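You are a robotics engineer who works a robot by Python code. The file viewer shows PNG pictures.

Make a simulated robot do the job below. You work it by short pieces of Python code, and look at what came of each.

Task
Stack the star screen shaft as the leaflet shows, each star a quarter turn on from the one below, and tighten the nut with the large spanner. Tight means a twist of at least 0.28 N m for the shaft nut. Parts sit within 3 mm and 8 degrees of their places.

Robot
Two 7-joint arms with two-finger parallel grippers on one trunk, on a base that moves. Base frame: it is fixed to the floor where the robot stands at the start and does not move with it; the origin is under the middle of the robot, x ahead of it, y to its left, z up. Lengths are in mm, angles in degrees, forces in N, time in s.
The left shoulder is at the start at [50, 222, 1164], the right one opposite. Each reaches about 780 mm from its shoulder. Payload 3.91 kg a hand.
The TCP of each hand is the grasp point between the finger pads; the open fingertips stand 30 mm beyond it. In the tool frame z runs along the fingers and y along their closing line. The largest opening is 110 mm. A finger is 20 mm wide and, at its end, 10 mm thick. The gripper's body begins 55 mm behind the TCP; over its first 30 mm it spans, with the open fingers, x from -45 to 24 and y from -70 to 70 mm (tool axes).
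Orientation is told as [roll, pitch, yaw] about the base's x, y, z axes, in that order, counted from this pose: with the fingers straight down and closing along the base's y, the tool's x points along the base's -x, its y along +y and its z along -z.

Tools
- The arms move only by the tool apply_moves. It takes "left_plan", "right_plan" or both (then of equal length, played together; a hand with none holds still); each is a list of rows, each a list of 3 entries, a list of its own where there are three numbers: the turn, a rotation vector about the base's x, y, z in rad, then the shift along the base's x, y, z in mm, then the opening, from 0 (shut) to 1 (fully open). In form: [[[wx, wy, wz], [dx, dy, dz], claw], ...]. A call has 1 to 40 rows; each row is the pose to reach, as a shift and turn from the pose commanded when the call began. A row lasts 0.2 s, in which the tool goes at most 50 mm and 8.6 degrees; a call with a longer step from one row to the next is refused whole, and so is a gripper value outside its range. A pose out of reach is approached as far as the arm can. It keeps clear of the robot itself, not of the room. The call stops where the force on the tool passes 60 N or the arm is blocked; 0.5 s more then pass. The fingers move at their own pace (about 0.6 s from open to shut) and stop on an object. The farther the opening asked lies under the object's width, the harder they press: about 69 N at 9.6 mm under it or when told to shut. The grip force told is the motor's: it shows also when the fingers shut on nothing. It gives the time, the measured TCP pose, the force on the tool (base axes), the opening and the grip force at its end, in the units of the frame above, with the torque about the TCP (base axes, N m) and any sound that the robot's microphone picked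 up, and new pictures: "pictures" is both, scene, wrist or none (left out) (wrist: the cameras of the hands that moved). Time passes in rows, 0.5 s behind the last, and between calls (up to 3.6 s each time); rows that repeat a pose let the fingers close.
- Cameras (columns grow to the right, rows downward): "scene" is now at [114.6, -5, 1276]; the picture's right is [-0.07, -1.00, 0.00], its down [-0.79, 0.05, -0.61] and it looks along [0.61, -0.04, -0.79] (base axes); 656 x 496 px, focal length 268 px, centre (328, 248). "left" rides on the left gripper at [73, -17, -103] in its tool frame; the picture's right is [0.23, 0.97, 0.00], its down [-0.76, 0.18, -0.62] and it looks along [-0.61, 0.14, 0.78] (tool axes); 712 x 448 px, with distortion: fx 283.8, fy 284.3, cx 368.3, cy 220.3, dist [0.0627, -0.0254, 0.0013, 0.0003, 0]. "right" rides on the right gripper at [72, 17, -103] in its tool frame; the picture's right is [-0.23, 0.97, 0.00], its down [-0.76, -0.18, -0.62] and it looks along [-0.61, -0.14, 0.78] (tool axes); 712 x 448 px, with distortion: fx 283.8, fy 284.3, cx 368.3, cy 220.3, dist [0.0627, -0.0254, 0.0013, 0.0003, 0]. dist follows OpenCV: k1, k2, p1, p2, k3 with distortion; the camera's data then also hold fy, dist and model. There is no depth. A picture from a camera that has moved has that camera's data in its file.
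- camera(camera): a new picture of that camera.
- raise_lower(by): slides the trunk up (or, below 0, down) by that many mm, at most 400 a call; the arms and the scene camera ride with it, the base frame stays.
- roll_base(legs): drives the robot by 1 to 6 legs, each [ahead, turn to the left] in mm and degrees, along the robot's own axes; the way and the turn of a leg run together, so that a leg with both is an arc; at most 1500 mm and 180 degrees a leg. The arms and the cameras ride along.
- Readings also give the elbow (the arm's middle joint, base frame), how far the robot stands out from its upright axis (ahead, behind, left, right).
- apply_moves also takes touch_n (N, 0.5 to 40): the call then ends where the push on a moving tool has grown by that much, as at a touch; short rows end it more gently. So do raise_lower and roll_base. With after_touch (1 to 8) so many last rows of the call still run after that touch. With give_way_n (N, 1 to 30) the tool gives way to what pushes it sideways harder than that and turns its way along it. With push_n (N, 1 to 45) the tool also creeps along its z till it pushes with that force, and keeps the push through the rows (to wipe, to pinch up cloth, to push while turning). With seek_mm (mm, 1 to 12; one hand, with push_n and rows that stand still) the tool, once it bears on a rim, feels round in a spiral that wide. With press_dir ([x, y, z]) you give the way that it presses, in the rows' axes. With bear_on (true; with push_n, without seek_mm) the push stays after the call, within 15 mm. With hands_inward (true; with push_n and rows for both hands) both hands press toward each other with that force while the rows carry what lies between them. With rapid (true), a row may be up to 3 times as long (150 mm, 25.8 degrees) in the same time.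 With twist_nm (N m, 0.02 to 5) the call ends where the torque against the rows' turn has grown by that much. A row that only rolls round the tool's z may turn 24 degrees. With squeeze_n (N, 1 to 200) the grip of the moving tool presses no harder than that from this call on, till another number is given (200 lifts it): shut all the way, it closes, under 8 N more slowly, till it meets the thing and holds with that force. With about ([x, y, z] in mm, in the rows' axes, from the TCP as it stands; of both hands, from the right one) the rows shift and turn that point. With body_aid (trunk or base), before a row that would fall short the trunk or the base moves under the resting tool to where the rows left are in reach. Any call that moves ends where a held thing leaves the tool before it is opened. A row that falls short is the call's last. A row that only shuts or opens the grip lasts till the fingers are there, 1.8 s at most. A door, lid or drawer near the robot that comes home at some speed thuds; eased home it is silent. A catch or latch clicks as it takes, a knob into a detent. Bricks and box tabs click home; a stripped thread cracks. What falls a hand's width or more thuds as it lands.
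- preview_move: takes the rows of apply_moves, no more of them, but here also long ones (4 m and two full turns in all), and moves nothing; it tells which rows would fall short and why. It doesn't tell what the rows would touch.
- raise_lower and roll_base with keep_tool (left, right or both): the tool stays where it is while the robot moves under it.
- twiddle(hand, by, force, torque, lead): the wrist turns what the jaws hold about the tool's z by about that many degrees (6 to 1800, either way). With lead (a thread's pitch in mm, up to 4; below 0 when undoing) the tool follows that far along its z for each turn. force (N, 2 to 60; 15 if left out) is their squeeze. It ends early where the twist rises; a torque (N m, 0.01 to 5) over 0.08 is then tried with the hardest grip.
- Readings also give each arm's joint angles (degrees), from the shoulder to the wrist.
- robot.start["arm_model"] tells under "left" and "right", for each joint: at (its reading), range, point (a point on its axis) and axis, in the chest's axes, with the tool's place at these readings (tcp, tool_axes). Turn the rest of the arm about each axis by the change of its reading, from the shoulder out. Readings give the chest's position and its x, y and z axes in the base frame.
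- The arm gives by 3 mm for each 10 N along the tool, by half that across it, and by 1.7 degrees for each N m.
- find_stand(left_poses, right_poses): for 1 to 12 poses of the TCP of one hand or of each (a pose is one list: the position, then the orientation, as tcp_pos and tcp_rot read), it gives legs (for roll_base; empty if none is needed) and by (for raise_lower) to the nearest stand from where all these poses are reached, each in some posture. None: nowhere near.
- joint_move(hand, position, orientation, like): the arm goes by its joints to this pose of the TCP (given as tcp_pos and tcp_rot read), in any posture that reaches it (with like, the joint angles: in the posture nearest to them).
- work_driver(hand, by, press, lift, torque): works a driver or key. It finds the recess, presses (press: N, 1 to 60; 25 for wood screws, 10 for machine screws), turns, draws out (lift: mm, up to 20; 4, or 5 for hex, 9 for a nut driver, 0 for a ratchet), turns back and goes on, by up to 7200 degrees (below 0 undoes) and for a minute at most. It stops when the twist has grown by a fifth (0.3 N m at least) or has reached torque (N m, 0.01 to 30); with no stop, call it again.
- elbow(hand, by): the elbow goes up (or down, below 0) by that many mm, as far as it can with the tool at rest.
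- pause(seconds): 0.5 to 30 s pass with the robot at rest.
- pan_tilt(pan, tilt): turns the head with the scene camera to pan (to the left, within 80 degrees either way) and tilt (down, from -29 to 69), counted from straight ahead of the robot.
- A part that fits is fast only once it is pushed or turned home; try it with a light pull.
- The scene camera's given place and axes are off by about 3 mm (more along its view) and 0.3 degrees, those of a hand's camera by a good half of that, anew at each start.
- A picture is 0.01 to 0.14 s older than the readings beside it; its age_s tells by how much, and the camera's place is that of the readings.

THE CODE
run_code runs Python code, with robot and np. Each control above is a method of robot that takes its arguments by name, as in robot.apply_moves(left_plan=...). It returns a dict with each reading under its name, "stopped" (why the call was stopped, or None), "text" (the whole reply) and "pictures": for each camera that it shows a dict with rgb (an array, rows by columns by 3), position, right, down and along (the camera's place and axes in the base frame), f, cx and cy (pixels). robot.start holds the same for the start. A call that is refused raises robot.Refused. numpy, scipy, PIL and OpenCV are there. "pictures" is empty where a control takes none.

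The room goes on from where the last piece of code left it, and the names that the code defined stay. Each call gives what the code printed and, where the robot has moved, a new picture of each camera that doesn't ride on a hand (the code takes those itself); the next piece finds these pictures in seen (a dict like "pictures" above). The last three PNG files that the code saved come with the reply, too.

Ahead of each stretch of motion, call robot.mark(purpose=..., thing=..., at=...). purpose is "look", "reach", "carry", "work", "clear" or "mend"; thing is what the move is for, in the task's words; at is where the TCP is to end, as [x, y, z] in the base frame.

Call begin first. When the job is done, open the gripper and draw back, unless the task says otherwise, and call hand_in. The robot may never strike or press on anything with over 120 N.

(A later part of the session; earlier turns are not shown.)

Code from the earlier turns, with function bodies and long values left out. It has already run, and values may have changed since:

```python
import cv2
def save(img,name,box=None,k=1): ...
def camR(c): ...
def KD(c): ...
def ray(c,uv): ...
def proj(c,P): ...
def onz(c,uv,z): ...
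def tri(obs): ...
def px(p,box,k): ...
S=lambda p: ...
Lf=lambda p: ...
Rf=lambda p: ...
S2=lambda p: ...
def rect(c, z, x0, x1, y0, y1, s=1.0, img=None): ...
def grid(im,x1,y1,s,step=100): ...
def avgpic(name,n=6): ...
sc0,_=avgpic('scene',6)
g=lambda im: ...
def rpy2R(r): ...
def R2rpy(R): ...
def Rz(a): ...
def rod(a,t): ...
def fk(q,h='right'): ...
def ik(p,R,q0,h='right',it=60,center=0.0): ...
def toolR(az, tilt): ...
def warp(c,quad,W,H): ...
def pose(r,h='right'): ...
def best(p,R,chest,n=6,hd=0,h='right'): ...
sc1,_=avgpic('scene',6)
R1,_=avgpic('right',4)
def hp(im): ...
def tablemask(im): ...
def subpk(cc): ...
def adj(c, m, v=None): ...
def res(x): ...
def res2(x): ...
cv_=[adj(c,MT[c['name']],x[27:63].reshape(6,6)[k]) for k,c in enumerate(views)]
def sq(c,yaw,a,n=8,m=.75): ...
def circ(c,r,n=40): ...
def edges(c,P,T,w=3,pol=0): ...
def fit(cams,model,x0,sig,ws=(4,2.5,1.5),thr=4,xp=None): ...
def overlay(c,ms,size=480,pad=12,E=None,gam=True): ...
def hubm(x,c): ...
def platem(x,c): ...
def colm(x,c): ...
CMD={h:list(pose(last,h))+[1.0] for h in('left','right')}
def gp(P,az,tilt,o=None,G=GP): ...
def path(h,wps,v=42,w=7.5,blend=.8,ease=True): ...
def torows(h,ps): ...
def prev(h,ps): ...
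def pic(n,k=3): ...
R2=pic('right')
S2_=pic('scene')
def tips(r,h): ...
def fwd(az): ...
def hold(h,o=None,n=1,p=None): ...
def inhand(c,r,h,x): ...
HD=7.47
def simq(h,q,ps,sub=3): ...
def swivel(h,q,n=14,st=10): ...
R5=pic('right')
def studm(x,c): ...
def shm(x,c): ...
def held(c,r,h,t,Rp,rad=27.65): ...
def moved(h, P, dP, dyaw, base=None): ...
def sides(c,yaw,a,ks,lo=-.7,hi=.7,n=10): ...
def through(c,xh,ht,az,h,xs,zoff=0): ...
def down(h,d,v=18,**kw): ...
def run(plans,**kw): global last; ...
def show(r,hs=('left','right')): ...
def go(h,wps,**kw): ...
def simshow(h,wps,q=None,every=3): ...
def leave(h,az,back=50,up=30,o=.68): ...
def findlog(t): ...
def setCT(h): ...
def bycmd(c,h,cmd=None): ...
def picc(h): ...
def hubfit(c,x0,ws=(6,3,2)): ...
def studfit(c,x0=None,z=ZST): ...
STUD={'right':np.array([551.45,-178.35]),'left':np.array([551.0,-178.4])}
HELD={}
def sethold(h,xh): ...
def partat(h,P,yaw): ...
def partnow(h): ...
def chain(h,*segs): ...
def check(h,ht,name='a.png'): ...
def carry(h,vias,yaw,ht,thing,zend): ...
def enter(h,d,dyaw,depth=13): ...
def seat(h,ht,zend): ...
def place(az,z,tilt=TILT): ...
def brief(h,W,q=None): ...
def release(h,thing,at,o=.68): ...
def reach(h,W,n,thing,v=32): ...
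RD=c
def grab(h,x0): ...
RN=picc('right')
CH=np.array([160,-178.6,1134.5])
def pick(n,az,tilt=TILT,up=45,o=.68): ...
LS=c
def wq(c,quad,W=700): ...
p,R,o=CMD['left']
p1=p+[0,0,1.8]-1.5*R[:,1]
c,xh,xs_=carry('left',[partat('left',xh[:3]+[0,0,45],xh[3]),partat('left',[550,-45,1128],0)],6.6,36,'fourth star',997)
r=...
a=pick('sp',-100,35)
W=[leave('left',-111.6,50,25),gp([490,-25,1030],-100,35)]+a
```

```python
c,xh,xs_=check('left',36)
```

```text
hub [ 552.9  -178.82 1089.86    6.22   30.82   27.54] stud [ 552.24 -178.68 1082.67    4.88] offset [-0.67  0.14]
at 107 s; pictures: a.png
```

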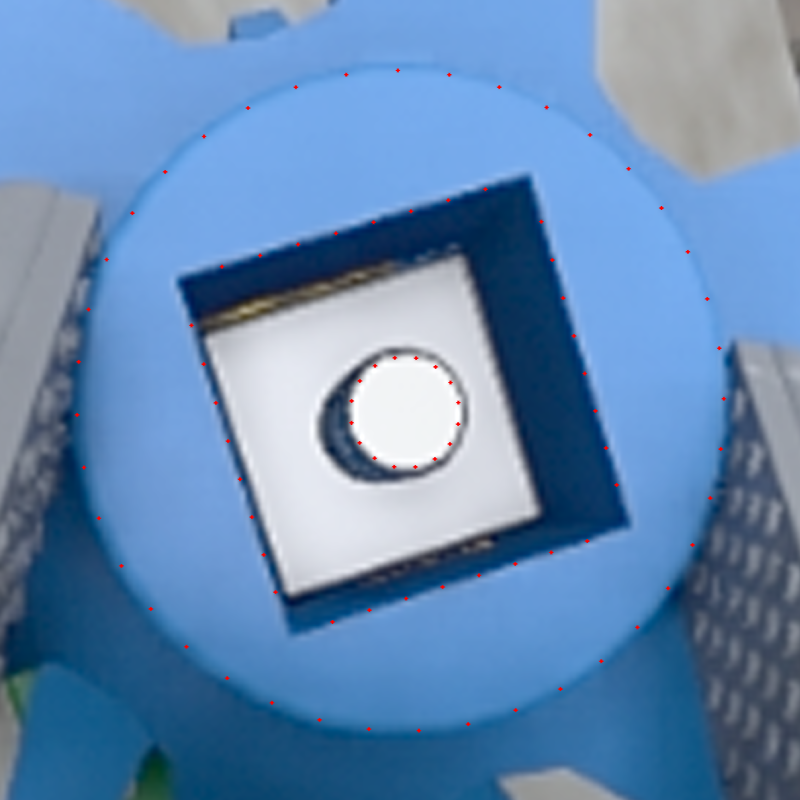

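```python
h='left';P=partnow(h)
r=go(h,[moved(h,P[:3],np.array([-.6,0,-6.]),.25),moved(h,P[:3],np.array([-.6,0,996.3+4+36-P[2]]),.25)],v=15)
if not r['stopped'] and r['left_force'][2]<6: r=down(h,9,v=3,touch_n=4)
print('bottom',partnow(h)[2]-36)
STUD['left']=np.array([552.2,-178.8])
a=pick('sp',-112,35)
for w_ in a: w_[0]=w_[0]+1.5*fwd(-112)+[0,0,1.5]
W=[leave('left',-111.6,50,25),gp([495,-25,1030],-112,35)]+a
brief('left',W+[gp([465,5,1080],-112,35)]+place(-136,1055,35));print(prev('left',path('left',W)))
```

```text
left rows 5 err [-1.59  0.79  0.76] [-0.    0.27 -0.05]
t 108.4 stopped: None chest [159.3, -178.6, 1134.8]
left [555.4, -166.4, 1052.5] [0.3, 35.1, 68.6] F [-2.4, -1.2, -0.9] T [0.02, 0.12, -0.01] w 54.5 69.1 q [110.8, 21.3, -104.0, 91.4, -40.1, 64.2, -61.1] el [437.2, 172.2, 1232.8]
left rows 4 err [-1.09  0.49  2.86] [-0.06  0.11  0.06]
  cmd set on the line, off 1.3 [ 556.99 -167.19 1045.59]
t 109.7 stopped: stopped in row 4 (left hand): the force on the tool changed by as much as was asked; the commanded pose now lies on the row's line, as far along as the tool got chest [159.3, -178.6, 1134.8]
left [555.9, -166.7, 1045.6] [0.1, 35.1, 68.6] F [-2.0, -1.0, -1.9] T [0.01, 0.15, -0.03] w 54.5 68.5 q [110.4, 21.2, -104.1, 91.6, -40.6, 63.7, -61.1] el [432.5, 173.5, 1230.4]
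bottom 994.1500000000001
[ 575. -121. 1071.] [ 112.   26. -103.   88.  -39.   71.  -66.] err 0.0 m 43 el [ 422.  195. 1232.] ymax 195
[ 500.  -12. 1050.] [ 114.   51. -107.  110.  -43.   73.  -69.] err 0.0 m 34 el [ 335.  291. 1212.] ymax 291
[466.   7. 891.] [  98.   56. -118.  116.  -59.   56.  -77.] err 0.0 m 28 el [ 327.  308. 1151.] ymax 308
[466.   6. 840.] [  92.   54. -120.  112.  -61.   50.  -81.] err 0.0 m 27 el [ 340.  300. 1130.] ymax 306
[ 470.   18. 1100.] [ 122.   59. -104.  113.  -38.   82.  -67.] err 0.0 m 26 el [ 297.  309. 1220.] ymax 314
[ 561. -169. 1145.] [115.  10. -97.  68. -31.  93. -82.] err 0.0 m 22 el [ 444.  115. 1258.] ymax 299
[ 561. -169. 1075.] [ 109.   12. -100.   75.  -35.   85.  -84.] err 0.0 m 24 el [ 453.  127. 1228.] ymax 127
[ 597. -134. 1105.] [ 110.   11. -100.   63.  -35.   95.  -90.] err 0.0 m 20 el [ 452.  123. 1233.] ymax 127
every row is in reach
at 110 s; pictures: scene
```

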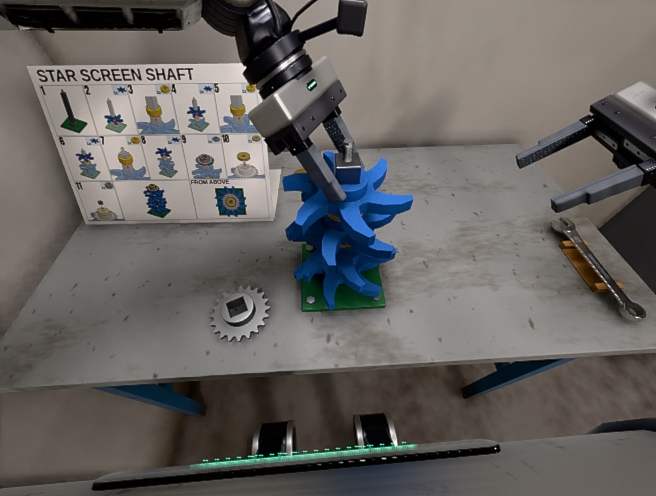

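```python
W[-1][0]=W[-1][0]+[0,0,.6];W[1][0]=W[1][0]+[0,0,8]
release('left','fourth star',W[0][0])
c,xh=reach('left',W,'sp','sprocket',v=32)
```

```text
left rows 1 err [0.11 1.19 1.31] [-0.06  0.11  0.06]
t 110.2 stopped: None chest [159.5, -178.6, 1134.9]
left [557.1, -166.0, 1046.9] [0.1, 35.1, 68.6] F [-0.2, -0.3, -0.4] T [0.0, 0.02, 0.01] w 74.6 0.1 q [110.4, 21.1, -104.0, 91.3, -40.5, 64.0, -61.2] el [434.1, 172.6, 1229.7]
   left_mean force : [-1.09, -0.11, -0.77]
   right_mean force : [-0.3, -0.01, -0.08]
left rows 14 err [0.51 1.77 1.73] [-0.19  0.08 -0.2 ]
t 113.4 stopped: None chest [159.3, -178.7, 1137.8]
left [466.5, 8.0, 841.9] [0.0, 35.2, 67.8] F [0.3, 0.1, 0.7] T [-0.03, -0.01, 0.01] w 74.6 0.1 q [90.1, 54.1, -118.7, 111.9, -62.0, 51.1, -81.1] el [339.7, 301.0, 1127.6]
seen [461.4   -5.56 823.16  30.72  30.78  27.77] was [461.59  -4.68 825.06  30.58  29.89  27.66] in tool [ 0.6  -0.15 21.19]
at 113 s; pictures: scene, a.png
```

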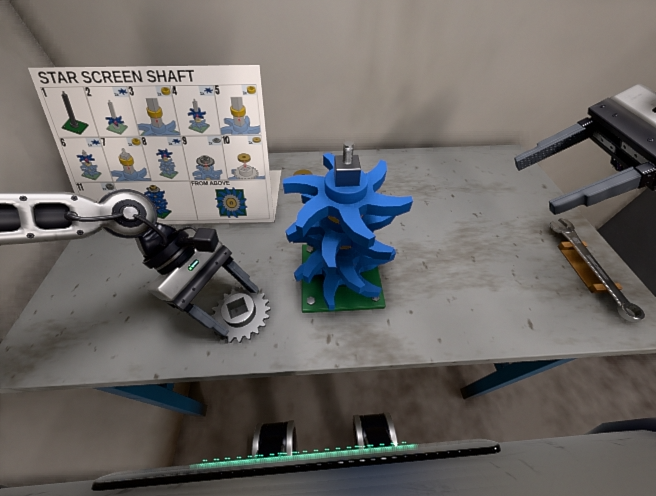

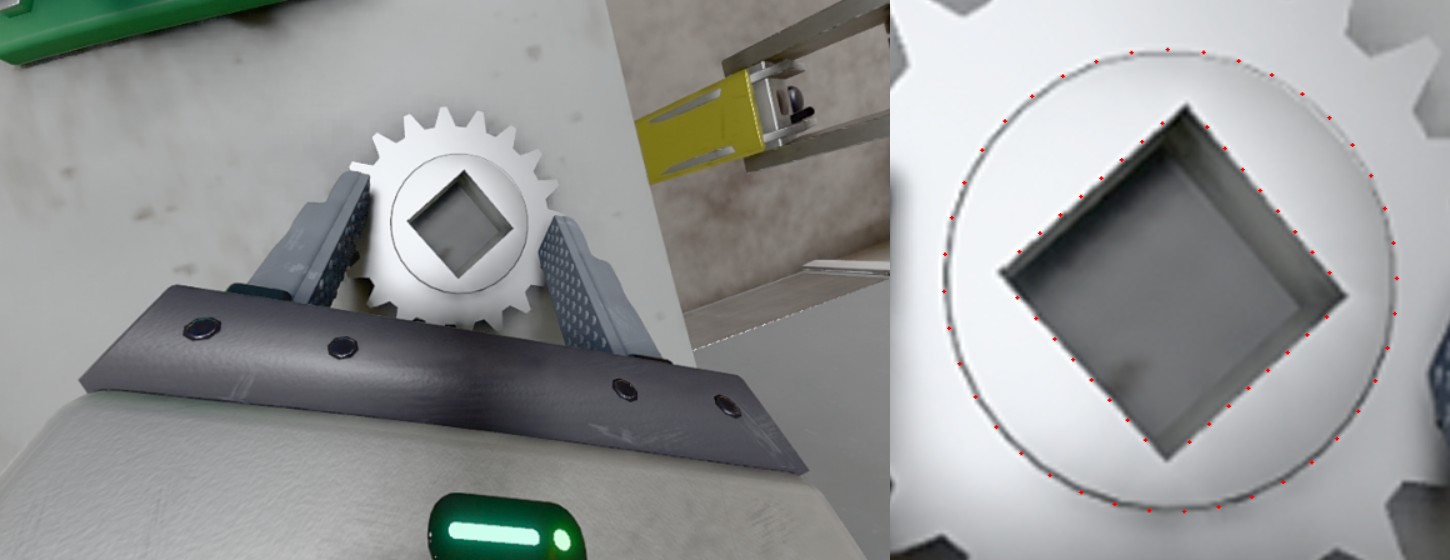

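```python
xh=grab('left',xh)
c,xh,xs_=carry('left',[partat('left',xh[:3]+[0,0,50],xh[3]),partat('left',[485,-10,1060],20),partat('left',[525,-105,1120],10)],6.6,26,'sprocket',1032)
```

```text
left rows 1 err [0.51 1.77 1.93] [-0.09  0.04  0.  ]
t 114.4 stopped: None chest [159.3, -178.8, 1137.8]
left [466.5, 8.0, 842.1] [0.0, 35.1, 68.0] F [0.4, 0.2, 0.6] T [0.0, 0.04, -0.02] w 54.4 68.8 q [90.2, 54.2, -118.7, 111.9, -62.0, 51.1, -81.1] el [339.7, 301.0, 1127.6]
   left_mean force : [0.37, -0.07, -0.06]
   right_mean force : [0.15, 0.03, 0.13]
held [460.85  -5.76 821.78  30.66  30.8   27.65] [ 0.14  0.28 22.55]
left rows 16 err [0.91 0.55 1.91] [-0.07  0.07  0.26]
t 118.1 stopped: None chest [160.2, -178.9, 1135.4]
left [562.7, -169.4, 1108.3] [0.0, 35.1, 44.2] F [0.6, 0.3, -5.7] T [0.06, -0.06, 0.0] w 54.4 69.2 q [111.3, 11.3, -98.2, 71.8, -34.1, 88.9, -83.2] el [451.0, 122.9, 1241.3]
hub [ 552.29 -178.81 1086.99    6.45   30.81   27.6 ] stud [ 550.97 -179.33 1082.67    4.87] offset [-1.32 -0.51]
at 118 s; pictures: scene, a.png
```

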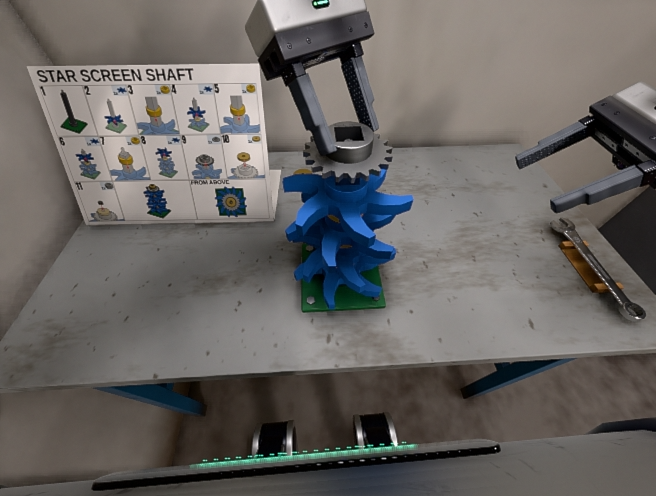

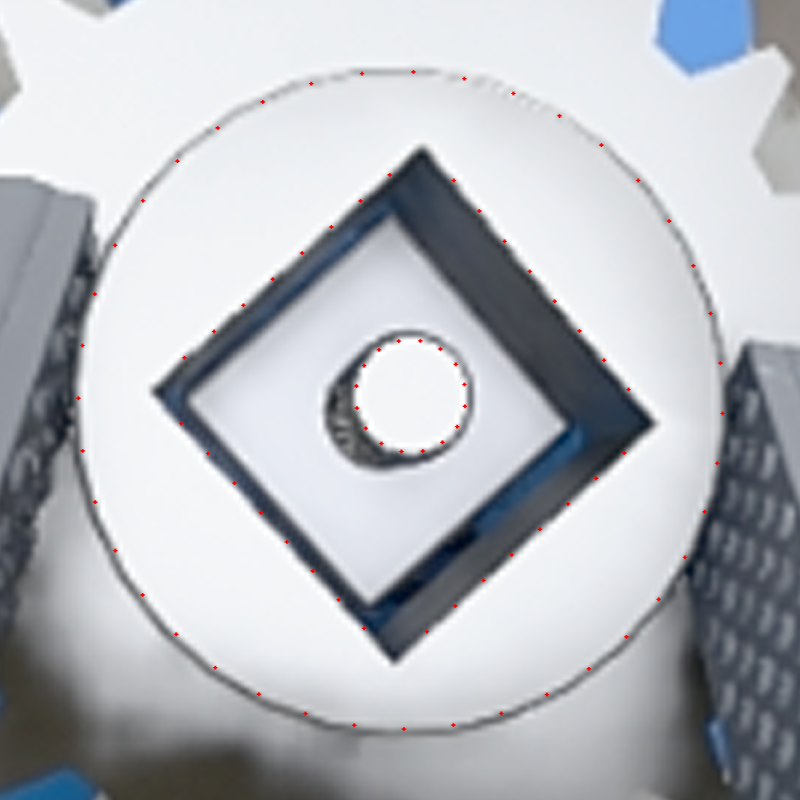

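```python
r=enter('left',(-1.2,-.5),.1)
c,xh,xs_=check('left',26)
if not r['stopped']: r=seat('left',26,1030.5)
```

```text
left rows 2 err [-1.07  0.83  0.31] [-0.14  0.14 -0.04]
t 119.2 stopped: None chest [160.3, -178.9, 1135.4]
left [559.5, -169.6, 1093.7] [0.0, 35.2, 44.0] F [-0.3, -0.5, -5.2] T [0.08, -0.07, 0.05] w 54.4 68.7 q [110.2, 11.7, -98.6, 73.5, -35.0, 87.2, -83.3] el [451.0, 124.6, 1237.5]
hub [ 551.06 -179.32 1073.92    6.56   30.8    27.62] stud [ 551.59 -179.08 1082.67    4.87] offset [0.53 0.24]
left rows 1 err [-0.67 -0.67 -1.27] [-0.14  0.14  0.06]
t 119.7 stopped: None chest [160.2, -178.9, 1135.4]
left [559.9, -171.1, 1078.7] [0.0, 35.2, 44.1] F [0.5, 1.5, -5.5] T [0.04, -0.06, 0.0] w 54.4 69.0 q [108.8, 12.0, -99.1, 74.5, -36.1, 85.8, -83.6] el [452.3, 128.0, 1225.3]
left rows 4 err [-1.07 -0.37  5.23] [-0.14  0.14  0.06]
  cmd set on the line, off 1.4 [ 560.57 -170.43 1076.22]
t 121.1 stopped: stopped in row 4 (left hand): the force on the tool changed by as much as was asked; the commanded pose now lies on the row's line, as far along as the tool got chest [159.7, -180.3, 1136.7]
left [559.5, -170.8, 1076.2] [0.0, 35.2, 44.1] F [-0.3, 0.9, -2.8] T [0.03, -0.01, 0.0] w 54.4 69.1 q [109.3, 12.0, -100.5, 74.8, -35.2, 84.9, -84.4] el [451.6, 126.8, 1231.8]
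bottom of the part at 1030.75
at 121 s; pictures: scene, a.png
```

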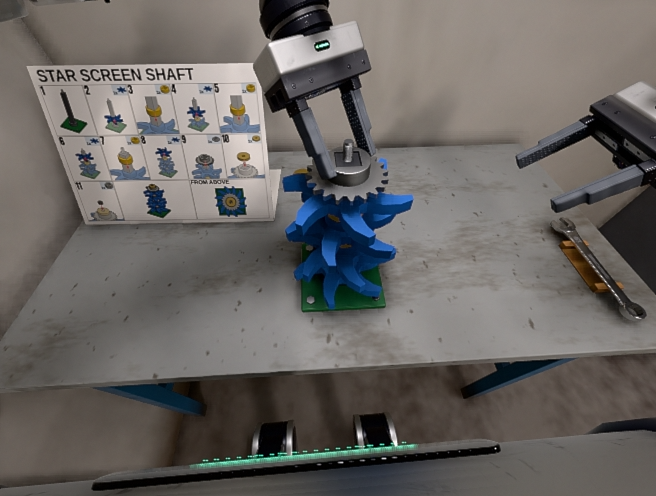

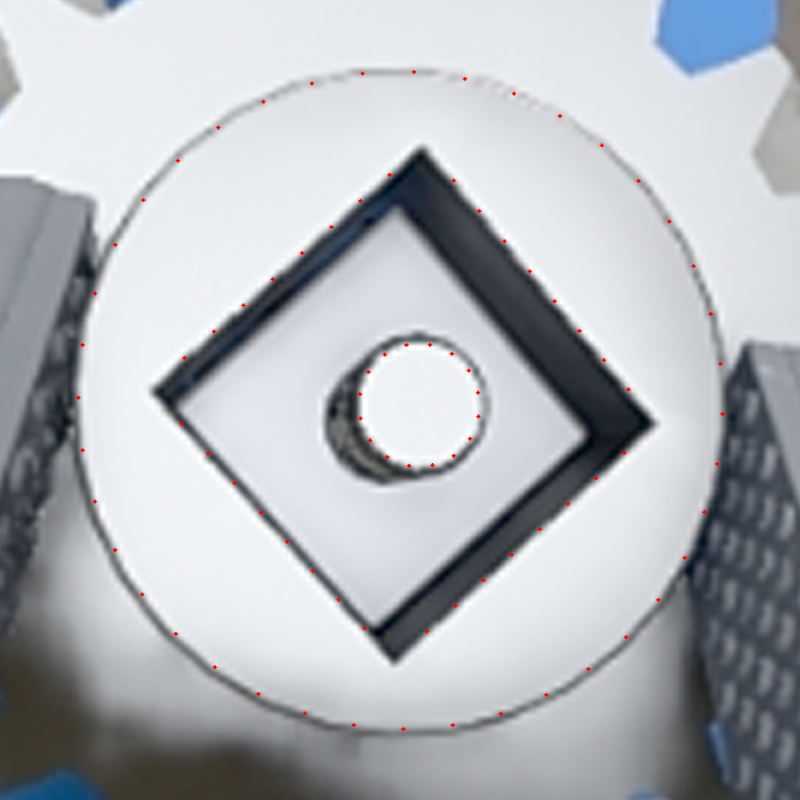

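```python
def washm(x,c): return [circ(x[:3],x[3],40),circ(x[:3],x[4],16)]
XW,inf=fit([cv_[4],R5,RD,cv_[3]],washm,[853,-72,807,25.5,5.5],[8,8,4,2,1],ws=(6,3,2,1.5));print('washer',XW,inf['med'])
def draw(c,lines,k=2,box=None):
    im=cv2.resize(g(c['rgb']),None,fx=k,fy=k,interpolation=cv2.INTER_CUBIC)
    for a,b,col in lines:
        uv=(proj(c,np.linspace(a,b,25))+.5)*k-.5
        for p in uv:
            if np.abs(p).max()<9000: cv2.circle(im,(int(p[0]),int(p[1])),2,col,-1)
    return im if box is None else im[box[1]*k:box[3]*k,box[0]*k:box[2]*k]
Ls=[([866,98,800],[866,98,1040],(255,0,0)),([873,-9,800],[838,410,800],(0,255,0)),([866,98,800],[680,82,800],(0,0,255))]
save(np.hstack([draw(R5,Ls,6,(480,0,610,110)),draw(RN,Ls,6,(290,30,410,140))]),'a.png')
enh=lambda im:np.clip((im.astype(float)-50)*2.4,0,255).astype(np.uint8)
save(np.hstack([cv2.resize(enh(sc0['rgb'])[0:110,40:160],None,fx=6,fy=6),cv2.resize(enh(sc1['rgb'])[0:110,0:120],None,fx=6,fy=6)]),'b.png')
save(g(R1['rgb']),'c.png',(0,120,300,448),3.5)
```

```text
washer [849.04 -70.89 806.63  26.15   6.26] 0.18
at 121 s; pictures: a.png, b.png, c.png
```

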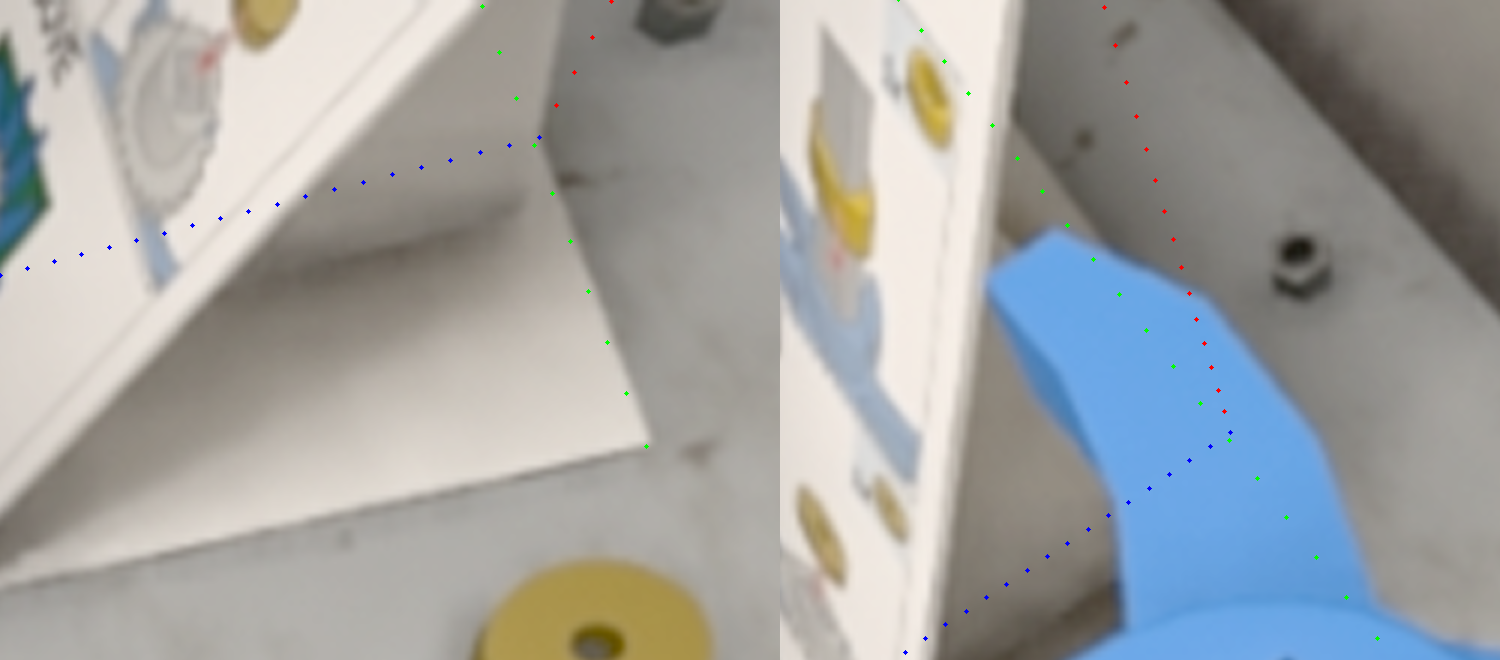

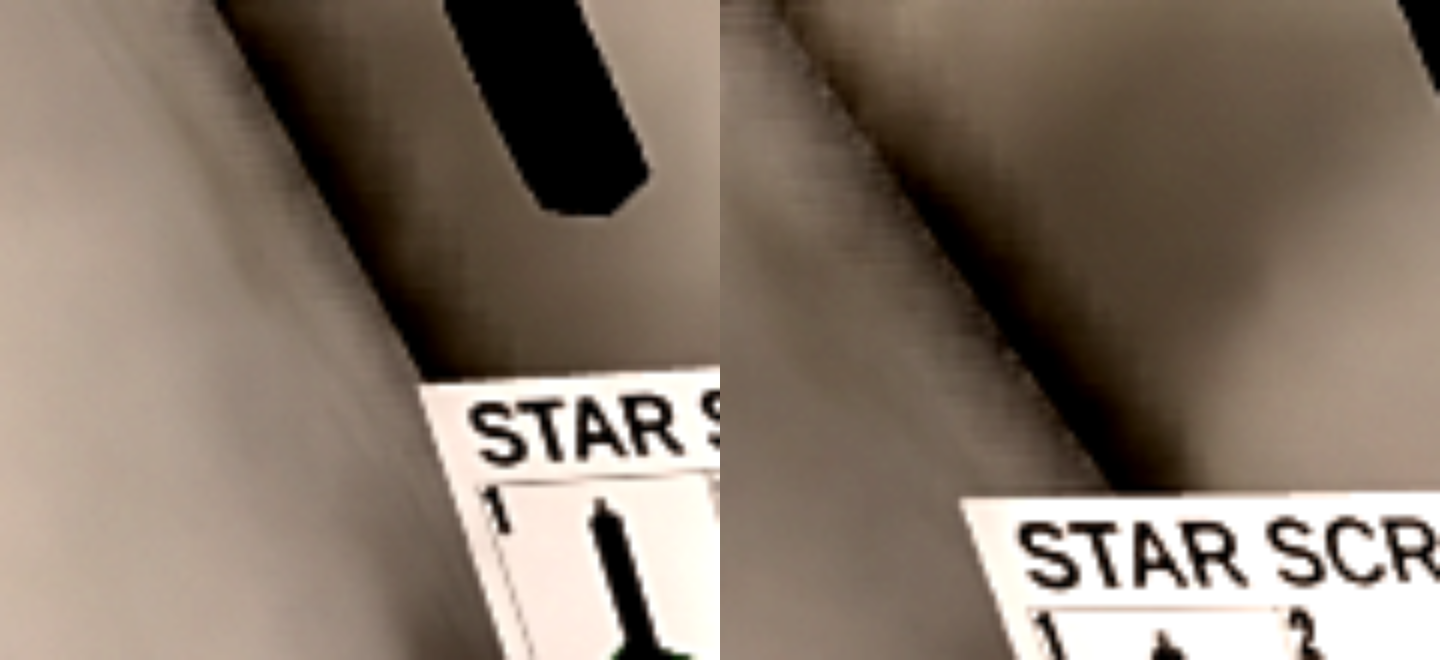

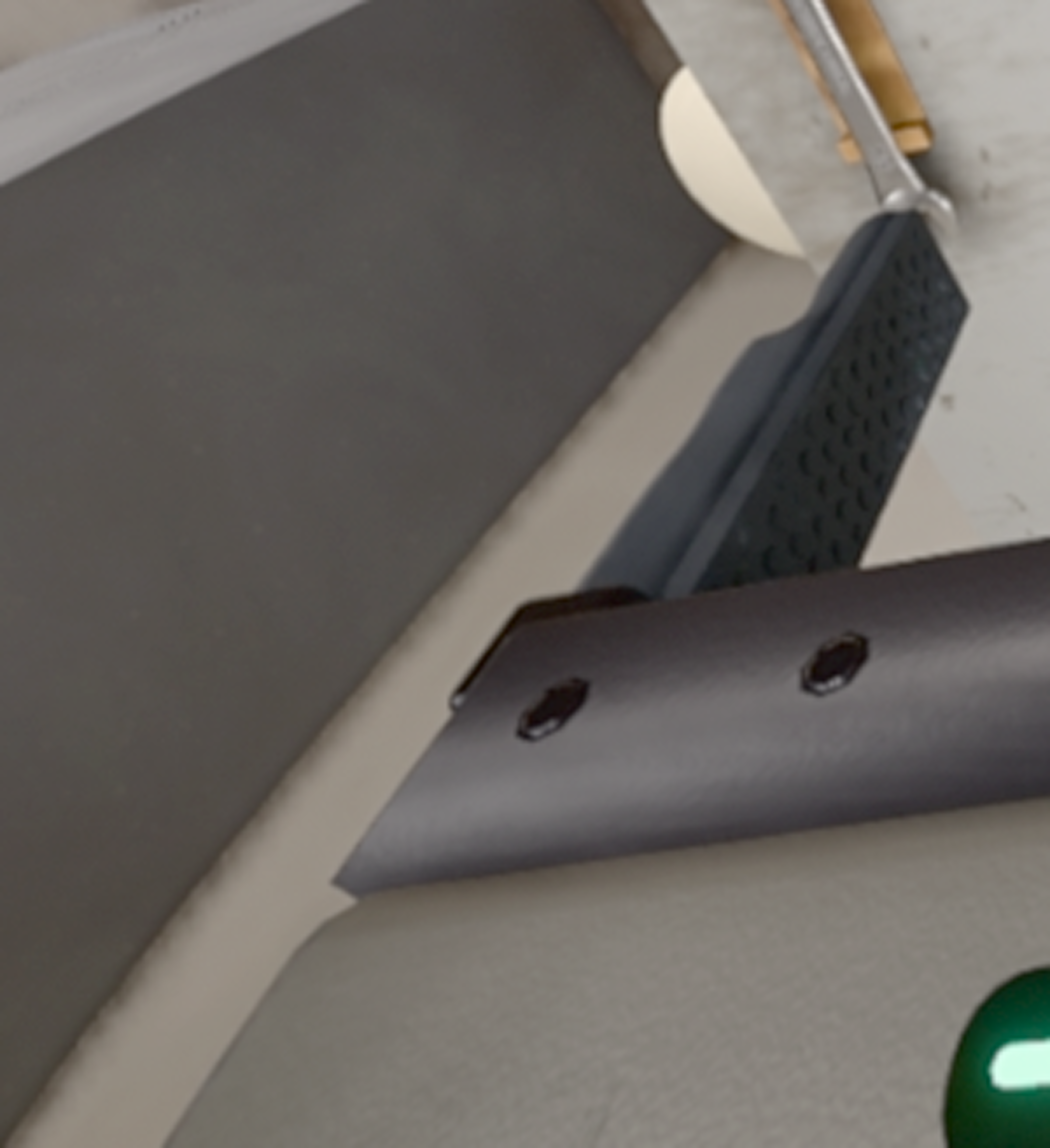

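```python
def az_line(c,uv):
    d=ray(c,uv)[0];return np.array(c['position'][:2]),d[:2]/np.linalg.norm(d[:2])
def cross2(a,b):
    t=np.linalg.solve(np.c_[a[1],-b[1]],b[0]-a[0]);return a[0]+t[0]*a[1]
for p0_,p1_ in(((222,10),(905-720,200)),((320,190),(1000-720,335)),((415,365),(1105-720,480))):
    print(cross2(az_line(cv_[0],px(p0_,(40,0),6)),az_line(cv_[3],px(p1_,(0,0),6))))
print('cabinet back',cross2(az_line(cv_[5],px((600,400),(0,120),3.5)),az_line(cv_[0],px((1450,262),(0,0),2.3))), onz(cv_[5],px((735,238),(0,120),3.5),0))
def onplane(c,uv,p0,n):
    d=ray(c,uv);o=np.array(c['position']);return o+d*((np.array(p0)-o)@n/(d@n))[:,None]
ft=onz(R5,[px(p,(480,0),6) for p in[(520,205),(400,235),(280,262)]],802);print(ft)
n_=fwd(95)
print(onplane(R5,[px(p,(480,0),6) for p in[(540,140),(562,0)]],ft[0],n_))
print(onplane(RN,[px(p,(290,30),6) for p in[(1015-780,120),(1100-780,230)]],ft[0],n_),onz(RN,[px(p,(290,30),6) for p in[(1015-780,120),(1100-780,230),(1110-780,585),(1030-780,635)]],802))
save(g(RD['rgb']),'a.png',(0,0,400,130),3.6)
save(g(R1['rgb']),'b.png',(560,130,640,240),7)
```

```text
[915.67 471.85]
[917.05 473.44]
[921.82 477.25]
cabinet back [ 741.02 -823.56] [[ 1153.19 -1341.89     0.  ]]
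[[856.04  74.38 802.  ]
 [824.88  71.62 802.  ]
 [793.22  69.91 802.  ]]
[[851.69  74.   823.73]
 [837.99  72.8  866.77]]
[[833.72  72.43 959.68]
 [843.76  73.31 920.49]] [[858.21 247.81 802.  ]
 [863.54 190.2  802.  ]
 [809.11  70.04 802.  ]
 [779.62  68.63 802.  ]]
at 121 s; pictures: a.png, b.png
```

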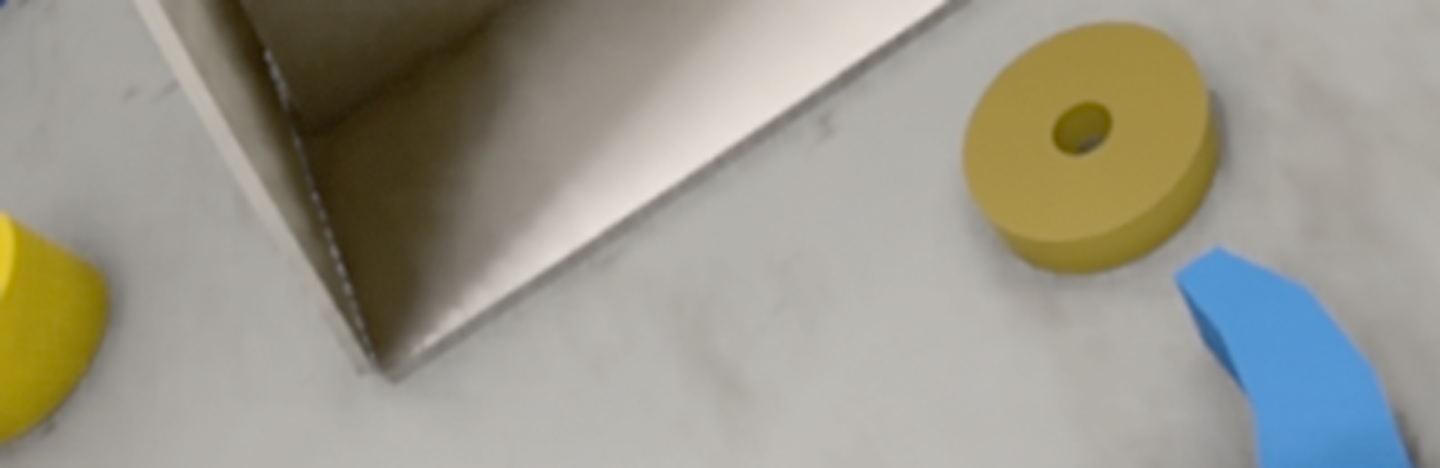

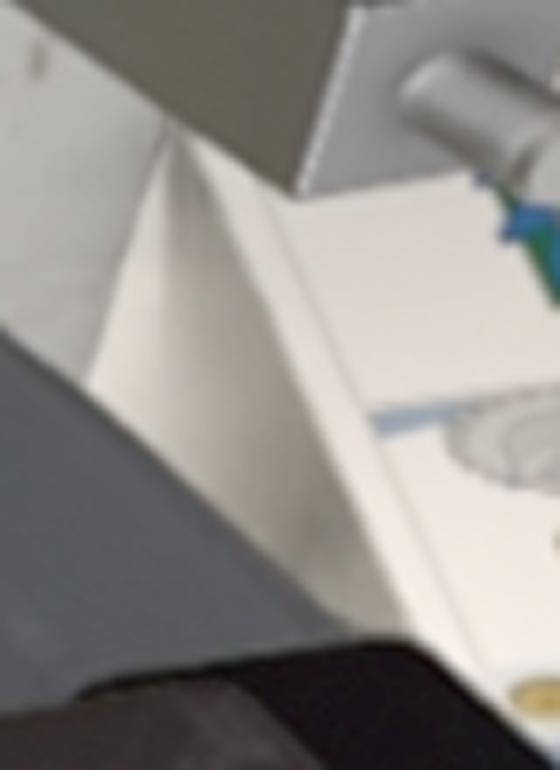

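```python
ct=bycmd(RN,'right',[np.zeros(3),np.eye(3),0])
for xx_ in(20,24): print(onplane(ct,[px(p,(0,0),2) for p in[(1185,457),(1328,603),(300,598),(192,745),(1424,725),(95,895)]],[xx_,0,0],np.array([1.,0,0])))
p,R,_=findlog(12.5)[1];cw=bycmd(R2,'right',[p,R,0])
for a,b_ in(((1185,457),(881,628)),((300,598),(634,374)),((1328,603),(950,594)),((192,745),(697,341))):
    for aa in (a,):
        pass
for a,b_ in(((1185,457),(634,374)),((300,598),(881,628)),((1328,603),(697,341)),((192,745),(950,594))):
    P,e=tri([(cw,px(a,(0,0),2)),(S2_,px(b_,(400,130),5))]);print(R.T@(P-p),e)
U=fwd(6.6);V=fwd(96.6)
def wallimg(c,u,v0,v1,z0,z1,s_=.5):
    vv,zz=np.meshgrid(np.arange(v1,v0,-1/s_),np.arange(z1,z0,-1/s_))
    P=u*U+vv.reshape(-1,1)*V+zz.reshape(-1,1)*[0,0,1];uv=proj(c,P).reshape(vv.shape+(2,)).astype(np.float32)
    return cv2.remap(np.log(c['rgb'].astype(np.float32).mean(2)+5),uv[...,0],uv[...,1],cv2.INTER_LINEAR)
bp=lambda a:cv2.GaussianBlur(a,(0,0),2.5)-cv2.GaussianBlur(a,(0,0),10)
for u in range(950,1025,5):
    a,b_=[bp(wallimg(c,u,-800,-130,860,1150))[8:-8,8:-8] for c in(cv_[0],cv_[3])]
    print(u,round(np.corrcoef(a.ravel(),b_.ravel())[0,1],3),end='; ')
save(np.clip(128+np.vstack([bp(wallimg(c,985,-800,-130,860,1150)) for c in(cv_[0],cv_[3])])*9000,0,255).astype(np.uint8),'a.png',k=2)
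```

```text
[[ 20.    57.31 -53.45]
 [ 20.    57.52 -72.8 ]
 [ 20.   -57.47 -53.38]
 [ 20.   -57.76 -73.04]
 [ 20.    56.54 -83.15]
 [ 20.   -57.01 -87.13]]
[[ 24.    54.31 -57.28]
 [ 24.    54.5  -75.16]
 [ 24.   -51.75 -57.21]
 [ 24.   -52.02 -75.38]
 [ 24.    53.6  -84.73]
 [ 24.   -51.32 -88.4 ]]
[ 23.36  54.03 -56.85] [[-3.6, 1.2], [-0.2, -0.3]]
[ 21.77 -55.5  -55.69] [[-3.3, 2.3], [-0.8, -0.0]]
[ 25.67  52.54 -76.18] [[-5.0, 0.8], [-0.1, -0.3]]
[ 22.05 -55.06 -74.52] [[-1.9, 1.5], [-0.3, 0.0]]
950 0.022; 955 -0.081; 960 -0.187; 965 -0.267; 970 -0.321; 975 -0.36; 980 -0.39; 985 -0.417; 990 -0.438; 995 -0.457; 1000 -0.472; 1005 -0.483; 1010 -0.492; 1015 -0.499; 1020 -0.505;
at 121 s; pictures: a.png
```

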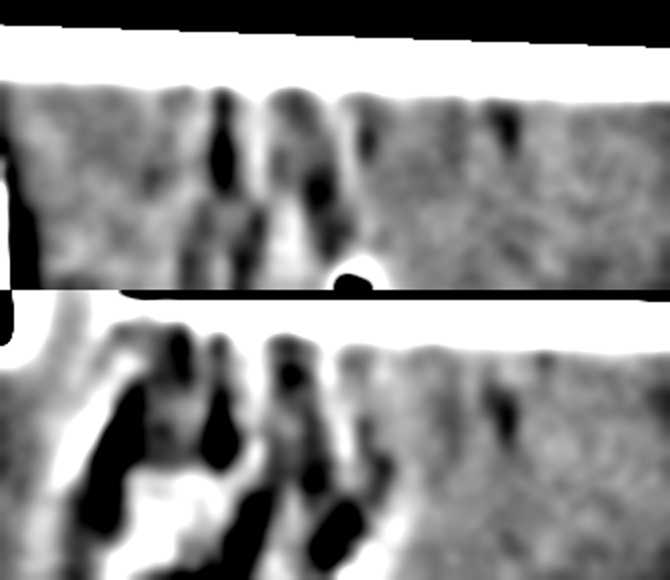

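```python
for u in range(950,1025,5):
    a,b_=[bp(wallimg(c,u,-760,-330,900,1085))[22:-8,8:-8] for c in(cv_[0],cv_[3])]
    print(u,round(np.corrcoef(a[:,100:].ravel(),b_[:,100:].ravel())[0,1],3),round(np.corrcoef(a[:40,:70].ravel(),b_[:40,:70].ravel())[0,1],3),end='; ')
```

```text
950 0.852 0.65; 955 0.865 0.688; 960 0.874 0.725; 965 0.879 0.76; 970 0.881 0.791; 975 0.875 0.817; 980 0.863 0.837; 985 0.846 0.848; 990 0.826 0.851; 995 0.804 0.845; 1000 0.782 0.829; 1005 0.761 0.804; 1010 0.742 0.77; 1015 0.722 0.731; 1020 0.704 0.688;
at 121 s; pictures: none, as the robot has not moved
```

```python
from scipy.spatial import cKDTree
def quad(a,b,c_,d,st=5):
    a,b,c_,d=map(lambda p:np.array(p,float),(a,b,c_,d));n=int(max(np.linalg.norm(b-a),np.linalg.norm(c_-d))/st)+2;m=int(max(np.linalg.norm(d-a),np.linalg.norm(c_-b))/st)+2
    return np.linspace(np.linspace(a,b,n),np.linspace(d,c_,n),m).reshape(-1,3)
board=quad([686,-25,800],[649,399,800],[797,411,1066],[834,-12,1066],4)
fin=quad([682,59,802],[858,74.5,802],[795,69,1005],[794,69,1005],3)
plate=quad([686,-25,803],[649,399,803],[840,415,803],[876,-9,803],6)
TREE={'board':cKDTree(board),'fin':cKDTree(fin)}
WU=972
def dists(P):
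    d={k:t.query(P)[0] for k,t in TREE.items()}
    d['wall']=WU-P@U;d['table']=np.where(P@U>355,P[:,2]-800,999)
    rr=np.hypot(P[:,0]-551.3,P[:,1]+178.6)
    d['stack']=np.min([np.hypot(np.maximum(rr-a,0),np.maximum(P[:,2]-z,0)) for a,z in((88,1016),(53,1042),(28,1067),(6,1083))],0)
    return d
def box(x,y,z,st=8):
    G=np.array(np.meshgrid(*[np.linspace(a,b,max(2,int((b-a)/st)+1)) for a,b in(x,y,z)],indexing='ij')).reshape(3,-1).T
    return G[np.any([np.isclose(G[:,i],v) for i,ab in enumerate((x,y,z)) for v in ab],0)]
def handpts(h,w):
    cy=-17 if h=='left' else 17
    return np.vstack([box((-24,21),(-58,58),(-75,-53),5),box((-45,21),(-58,58),(-108,-72)),box((55,95),(cy-20,cy+20),(-130,-95)),box((-38,45),(-38,38),(-160,-108),12)]),np.vstack([box((-10,10),sorted((sg*w/2,sg*(w/2+t))),zz) for sg in(1,-1) for t,zz in((10,(5,30)),(16,(-53,5)))])
def clear(h,p,R,q,ch,hd,w=36):
    b,f=handpts(h,w);out={}
    for k,v in dists(p+b@R.T).items(): out['hand-'+k]=v.min()
    for k,v in dists(p+f@R.T).items():
        if k!='table': out['fing-'+k]=v.min()
    J=fk(q,h)[2]@Rz(hd).T+ch
    P=np.vstack([np.linspace(J[1],J[3],16),np.linspace(J[3],J[5],20)]);rad=np.r_[np.linspace(60,62,16),np.interp(np.arange(20),[0,6,10,19],[62,52,38,40])]
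    for k,v in dists(P).items(): out['arm-'+k]=(v-rad).min()
    return out
def worst(o,n=4): return [(k,int(round(v))) for k,v in sorted(o.items(),key=lambda a:a[1])[:n]]
NUT=np.array([911,135,800.]);CORN=np.array([-10,0,30.])
tgN=gp(NUT+[0,0,1.5]+2*fwd(85),85,62,.33,CORN)
for hd in(-45,-55,-65):
  for cz in(1135,1075):
    ch=np.array([160,-179,cz]);o=best(tgN[0],tgN[1],ch,14,hd,'left');print(hd,cz,len(o))
    seen_=[]
    for m,q,e in o:
        if any(np.abs(q-a).max()<25 for a in seen_): continue
        seen_.append(q);cl=clear('left',tgN[0],tgN[1],q,ch,hd)
        print('  ',round(m),np.round(q),np.round(e),worst({k:v for k,v in cl.items() if 'arm' in k},2))
print(worst(cl,6))
```

```text
-45 1135 13
   14 [ 52.  46. -37.  16.  -2. -83. -73.] [ 624.  -37. 1014.] [('arm-board', -9), ('arm-stack', -6)]
   14 [ 56.  49. -70.  16.  27. -82. -69.] [ 628.  -35. 1024.] [('arm-board', -10), ('arm-stack', -1)]
   14 [ 50.  39.  20.  16. -56. -79. -79.] [ 621.  -52. 1004.] [('arm-stack', -20), ('arm-board', -3)]
   13 [ 57.  34.  72.  15.  68.  72. 100.] [ 623.  -69. 1011.] [('arm-stack', -31), ('arm-board', 4)]
-45 1075 11
   37 [ 51.  29.  52.  39. -86. -78. -98.] [609. -89. 925.] [('arm-stack', -53), ('arm-board', 11)]
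   37 [62. 25. 79. 39. 61. 67. 85.] [ 618. -122.  955.] [('arm-stack', -62), ('arm-board', 27)]
   25 [  75.   62. -108.   39. -128.   90.  118.] [ 638.   15. 1028.] [('arm-board', -32), ('arm-stack', 23)]
   21 [ 63.  62. -81.  39.  35. -94. -66.] [ 631.   23. 1006.] [('arm-board', -35), ('arm-stack', 25)]
   19 [ 51.  60. -53.  39.  17. -96. -72.] [624.  23. 982.] [('arm-board', -36), ('arm-stack', 24)]
-55 1135 8
   33 [47. 35. 82. 35. 74. 66. 89.] [ 623. -123.  978.] [('arm-stack', -62), ('arm-board', 27)]
   31 [ 43.  69. -74.  35.  45. -84. -60.] [ 643.   -8. 1049.] [('arm-board', -21), ('arm-stack', 21)]
   30 [ 25.  47.  29.  35. -40. -85. -85.] [610. -46. 964.] [('arm-stack', -30), ('arm-board', -7)]
   27 [ 29.  66. -41.  35.  25. -88. -65.] [ 633.   -2. 1026.] [('arm-board', -25), ('arm-stack', 13)]
-55 1075 11
   47 [53. 32. 82. 49. 72. 64. 77.] [ 625. -154.  933.] [('arm-stack', -62), ('arm-board', 42)]
   40 [  41.   35.   65.   49.  -83.  -75. -105.] [ 614. -118.  904.] [('arm-stack', -62), ('arm-board', 25)]
   25 [  62.   79.  -94.   49. -130.   90.  121.] [ 645.   20. 1039.] [('arm-board', -33), ('arm-stack', 13)]
   23 [ 48.  79. -75.  49.  44. -92. -61.] [ 641.   24. 1029.] [('arm-board', -33), ('arm-stack', 12)]
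   3 [ 94.  46. 144.  49. 143. -53. -64.] [ 667. -129. 1073.] [('arm-stack', -28), ('arm-board', 31)]
-65 1135 8
   38 [ 17.  81. -68.  40.  62. -76. -55.] [ 658.  -31. 1077.] [('arm-board', -11), ('arm-stack', 19)]
   38 [ 21.  43.  73.  40. -71. -73. -96.] [ 614. -110.  948.] [('arm-stack', -62), ('arm-board', 22)]
   38 [33. 42. 90. 40. 85. 64. 83.] [ 625. -142.  961.] [('arm-stack', -62), ('arm-board', 36)]
   38 [  27.   82.  -82.   40. -114.   75.  126.] [ 660.  -35. 1081.] [('arm-board', -8), ('arm-stack', 19)]
-65 1075 11
   51 [43. 41. 91. 53. 80. 63. 71.] [ 633. -173.  919.] [('arm-stack', -62), ('arm-wall', 49)]
   37 [ -10.   93.  -44.   53. -111.   78.  126.] [ 659.  -18. 1077.] [('arm-board', -16), ('arm-stack', 2)]
   36 [  22.   43.   72.   53.  -68.  -79. -107.] [ 614. -114.  888.] [('arm-stack', -62), ('arm-board', 23)]
   36 [  2.  93. -54.  53.  67. -79. -54.] [ 658.  -15. 1074.] [('arm-board', -18), ('arm-stack', 2)]
   20 [ -6.  54.  47.  53. -23. -95. -91.] [607. -22. 912.] [('arm-stack', -32), ('arm-board', -24)]
   4 [102.  62. 143.  53. 131. -51. -59.] [ 680. -137. 1088.] [('arm-stack', -38), ('arm-board', 34)]
[('arm-stack', -38), ('hand-fin', 3), ('hand-wall', 6), ('hand-table', 18), ('fing-wall', 20), ('fing-fin', 23)]
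at 121 s; pictures: none, as the robot has not moved
```

```python
def swiv(h,q,ch,hd,n=22,st=14):
    global CH,HD
    sv=CH,HD;CH,HD=ch,hd;o=swivel(h,q,n,st);CH,HD=sv;return o
res_=[]
for bx,by in((160,-179),(185,-200)):
 for hd in(-50,-60,-70,-80):
  for cz in(1135,1180,1220):
    ch=np.array([bx,by,cz])
    for q0 in([40,70,-90,38,-120,75,120],[40,70,-90,38,60,-75,-60]):
        q,e,m=ik(Rz(-hd)@(tgN[0]-ch),Rz(-hd)@tgN[1],q0,'left')
        if e>1: continue
        bs=None
        for _,qq,m,el in swiv('left',q,ch,hd,12,14):
            cl={k:v for k,v in clear('left',tgN[0],tgN[1],qq,ch,hd).items() if 'arm' in k}
            sc_=min(min(cl.values()),3*m)
            if bs is None or sc_>bs[0]: bs=(sc_,np.round(qq),np.round(el),worst(cl,2))
        if bs: print(bx,hd,cz,round(bs[0]),*bs[1:])
```

```text
160 -50 1135 -6 [  73.   57. -144.   29.  -93.   74.  123.] [ 651.  -41. 1068.] [('arm-board', -6), ('arm-stack', 20)]
160 -50 1135 -7 [  73.   57. -144.   29.   87.  -74.  -57.] [ 651.  -41. 1068.] [('arm-board', -7), ('arm-stack', 21)]
160 -60 1135 -2 [  73.   72. -145.   39.  -95.   70.  127.] [ 666.  -51. 1090.] [('arm-board', -2), ('arm-stack', 22)]
160 -60 1135 -2 [  73.   72. -145.   39.   85.  -70.  -53.] [ 666.  -51. 1090.] [('arm-board', -2), ('arm-stack', 22)]
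160 -60 1180 8 [  48.   62. -132.   18.  -83.   67.  120.] [ 651.  -75. 1066.] [('arm-board', 8), ('arm-stack', 9)]
160 -60 1180 8 [  50.   61. -142.   18.  106.  -65.  -61.] [ 652.  -79. 1067.] [('arm-stack', 8), ('arm-board', 9)]
160 -70 1135 4 [  33.   85. -105.   40.  -96.   67.  127.] [ 670.  -68. 1094.] [('arm-stack', 4), ('arm-board', 6)]
160 -70 1135 4 [  33.   85. -105.   40.   84.  -67.  -53.] [ 670.  -68. 1094.] [('arm-stack', 4), ('arm-board', 6)]
160 -70 1180 3 [   1.   70.  -46.   22. -123.   70.  119.] [ 650.  -72. 1065.] [('arm-stack', 3), ('arm-board', 6)]
160 -70 1180 4 [  1.  70. -46.  22.  57. -70. -61.] [ 650.  -72. 1066.] [('arm-stack', 4), ('arm-board', 6)]
160 -80 1135 -17 [ -59.   70.   13.   35. -122.   71.  120.] [ 650.  -66. 1067.] [('arm-stack', -17), ('arm-board', 4)]
160 -80 1135 -17 [-59.  70.  13.  35.  58. -71. -60.] [ 651.  -66. 1067.] [('arm-stack', -17), ('arm-board', 4)]
185 -50 1135 -14 [  81.   65. -146.   46. -103.   75.  131.] [ 675.  -25. 1099.] [('arm-board', -14), ('arm-stack', 39)]
185 -50 1135 -14 [  81.   65. -146.   46.   77.  -75.  -49.] [ 675.  -24. 1099.] [('arm-board', -14), ('arm-stack', 39)]
185 -50 1180 0 [  66.   57. -145.   31.  -91.   69.  128.] [ 670.  -54. 1095.] [('arm-board', 0), ('arm-stack', 40)]
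185 -50 1180 0 [  66.   57. -145.   31.   89.  -69.  -52.] [ 670.  -54. 1095.] [('arm-board', 0), ('arm-stack', 40)]
185 -60 1135 -9 [  80.   81. -144.   51. -106.   72.  133.] [ 683.  -34. 1109.] [('arm-board', -9), ('arm-stack', 25)]
185 -60 1135 -9 [  80.   81. -144.   51.   74.  -72.  -47.] [ 683.  -34. 1109.] [('arm-board', -9), ('arm-stack', 26)]
185 -60 1180 5 [  58.   72. -135.   39.  -95.   66.  132.] [ 685.  -65. 1111.] [('arm-board', 5), ('arm-stack', 33)]
185 -60 1180 5 [  58.   72. -135.   39.   85.  -66.  -48.] [ 685.  -65. 1111.] [('arm-board', 5), ('arm-stack', 33)]
185 -60 1220 15 [  40.   58. -142.   16.  -68.   61.  122.] [ 664.  -92. 1083.] [('arm-board', 15), ('arm-stack', 17)]
185 -60 1220 14 [  41.   58. -142.   16.  112.  -61.  -58.] [ 664.  -92. 1083.] [('arm-board', 15), ('arm-stack', 18)]
185 -70 1135 5 [  62.   91. -137.   51.  -99.   64.  133.] [ 691.  -71. 1118.] [('arm-stack', 5), ('arm-board', 8)]
185 -70 1135 5 [  62.   91. -137.   51.   81.  -64.  -47.] [ 691.  -71. 1118.] [('arm-stack', 5), ('arm-board', 8)]
185 -70 1180 15 [  23.   80. -108.   39.  -90.   60.  132.] [ 691.  -92. 1114.] [('arm-stack', 15), ('arm-board', 17)]
185 -70 1180 15 [  23.   80. -108.   39.   90.  -60.  -48.] [ 691.  -92. 1114.] [('arm-stack', 15), ('arm-board', 17)]
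185 -70 1220 10 [  7.  66. -80.  17. -97.  61. 123.] [ 667. -100. 1084.] [('arm-stack', 10), ('arm-board', 19)]
185 -70 1220 10 [  7.  66. -80.  18.  83. -61. -57.] [ 667. -100. 1084.] [('arm-stack', 10), ('arm-board', 19)]
185 -80 1135 -22 [-65.  87. -38.  47. -72.  49. 128.] [ 701. -141. 1109.] [('arm-stack', -22), ('arm-board', 37)]
185 -80 1135 -22 [-65.  87. -38.  47. 108. -49. -51.] [ 701. -141. 1109.] [('arm-stack', -22), ('arm-board', 37)]
185 -80 1180 -5 [ -47.   71.  -22.   33. -104.   61.  126.] [ 676. -100. 1096.] [('arm-stack', -5), ('arm-board', 19)]
185 -80 1180 -4 [-47.  71. -22.  33.  76. -61. -54.] [ 676. -100. 1097.] [('arm-stack', -4), ('arm-board', 19)]
at 121 s; pictures: none, as the robot has not moved
```

```python
b0=np.array([159.5,-178.5,0])
for xo in(-30,0,20):
    P=onplane(R5,px((245,415),(0,0),2),b0+xo*fwd(7.5),fwd(7.5))[0];print(xo,Rz(-7.5)@(P-b0))
zc=onplane(R5,px((245,415),(0,0),2),b0,fwd(97.5))[0];print(Rz(-7.5)@(zc-b0))
for z in(720,760,800):
    print(z,[np.round(Rz(-7.5)@(p-b0))[:2].tolist() for p in onz(R5,[px(p,(0,0),2) for p in[(372,300),(368,520),(320,580),(200,592),(160,510),(330,275),(432,440)]],z)])
save(g(R5['rgb']),'a.png',(0,0,300,330),3.3)
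```

```text
-30 [-30.   -23.23 904.45]
0 [ -0.   -37.55 929.18]
20 [ 20.   -47.09 945.67]
[-78.67   0.   864.32]
720 [[-90.0, 196.0], [-88.0, -74.0], [-142.0, -128.0], [-289.0, -115.0], [-356.0, -11.0], [-149.0, 247.0], [-13.0, 1.0]]
760 [[-54.0, 165.0], [-52.0, -85.0], [-102.0, -135.0], [-238.0, -124.0], [-300.0, -28.0], [-108.0, 211.0], [18.0, -16.0]]
800 [[-17.0, 133.0], [-15.0, -97.0], [-61.0, -143.0], [-187.0, -132.0], [-244.0, -44.0], [-67.0, 176.0], [49.0, -33.0]]
at 121 s; pictures: a.png
```

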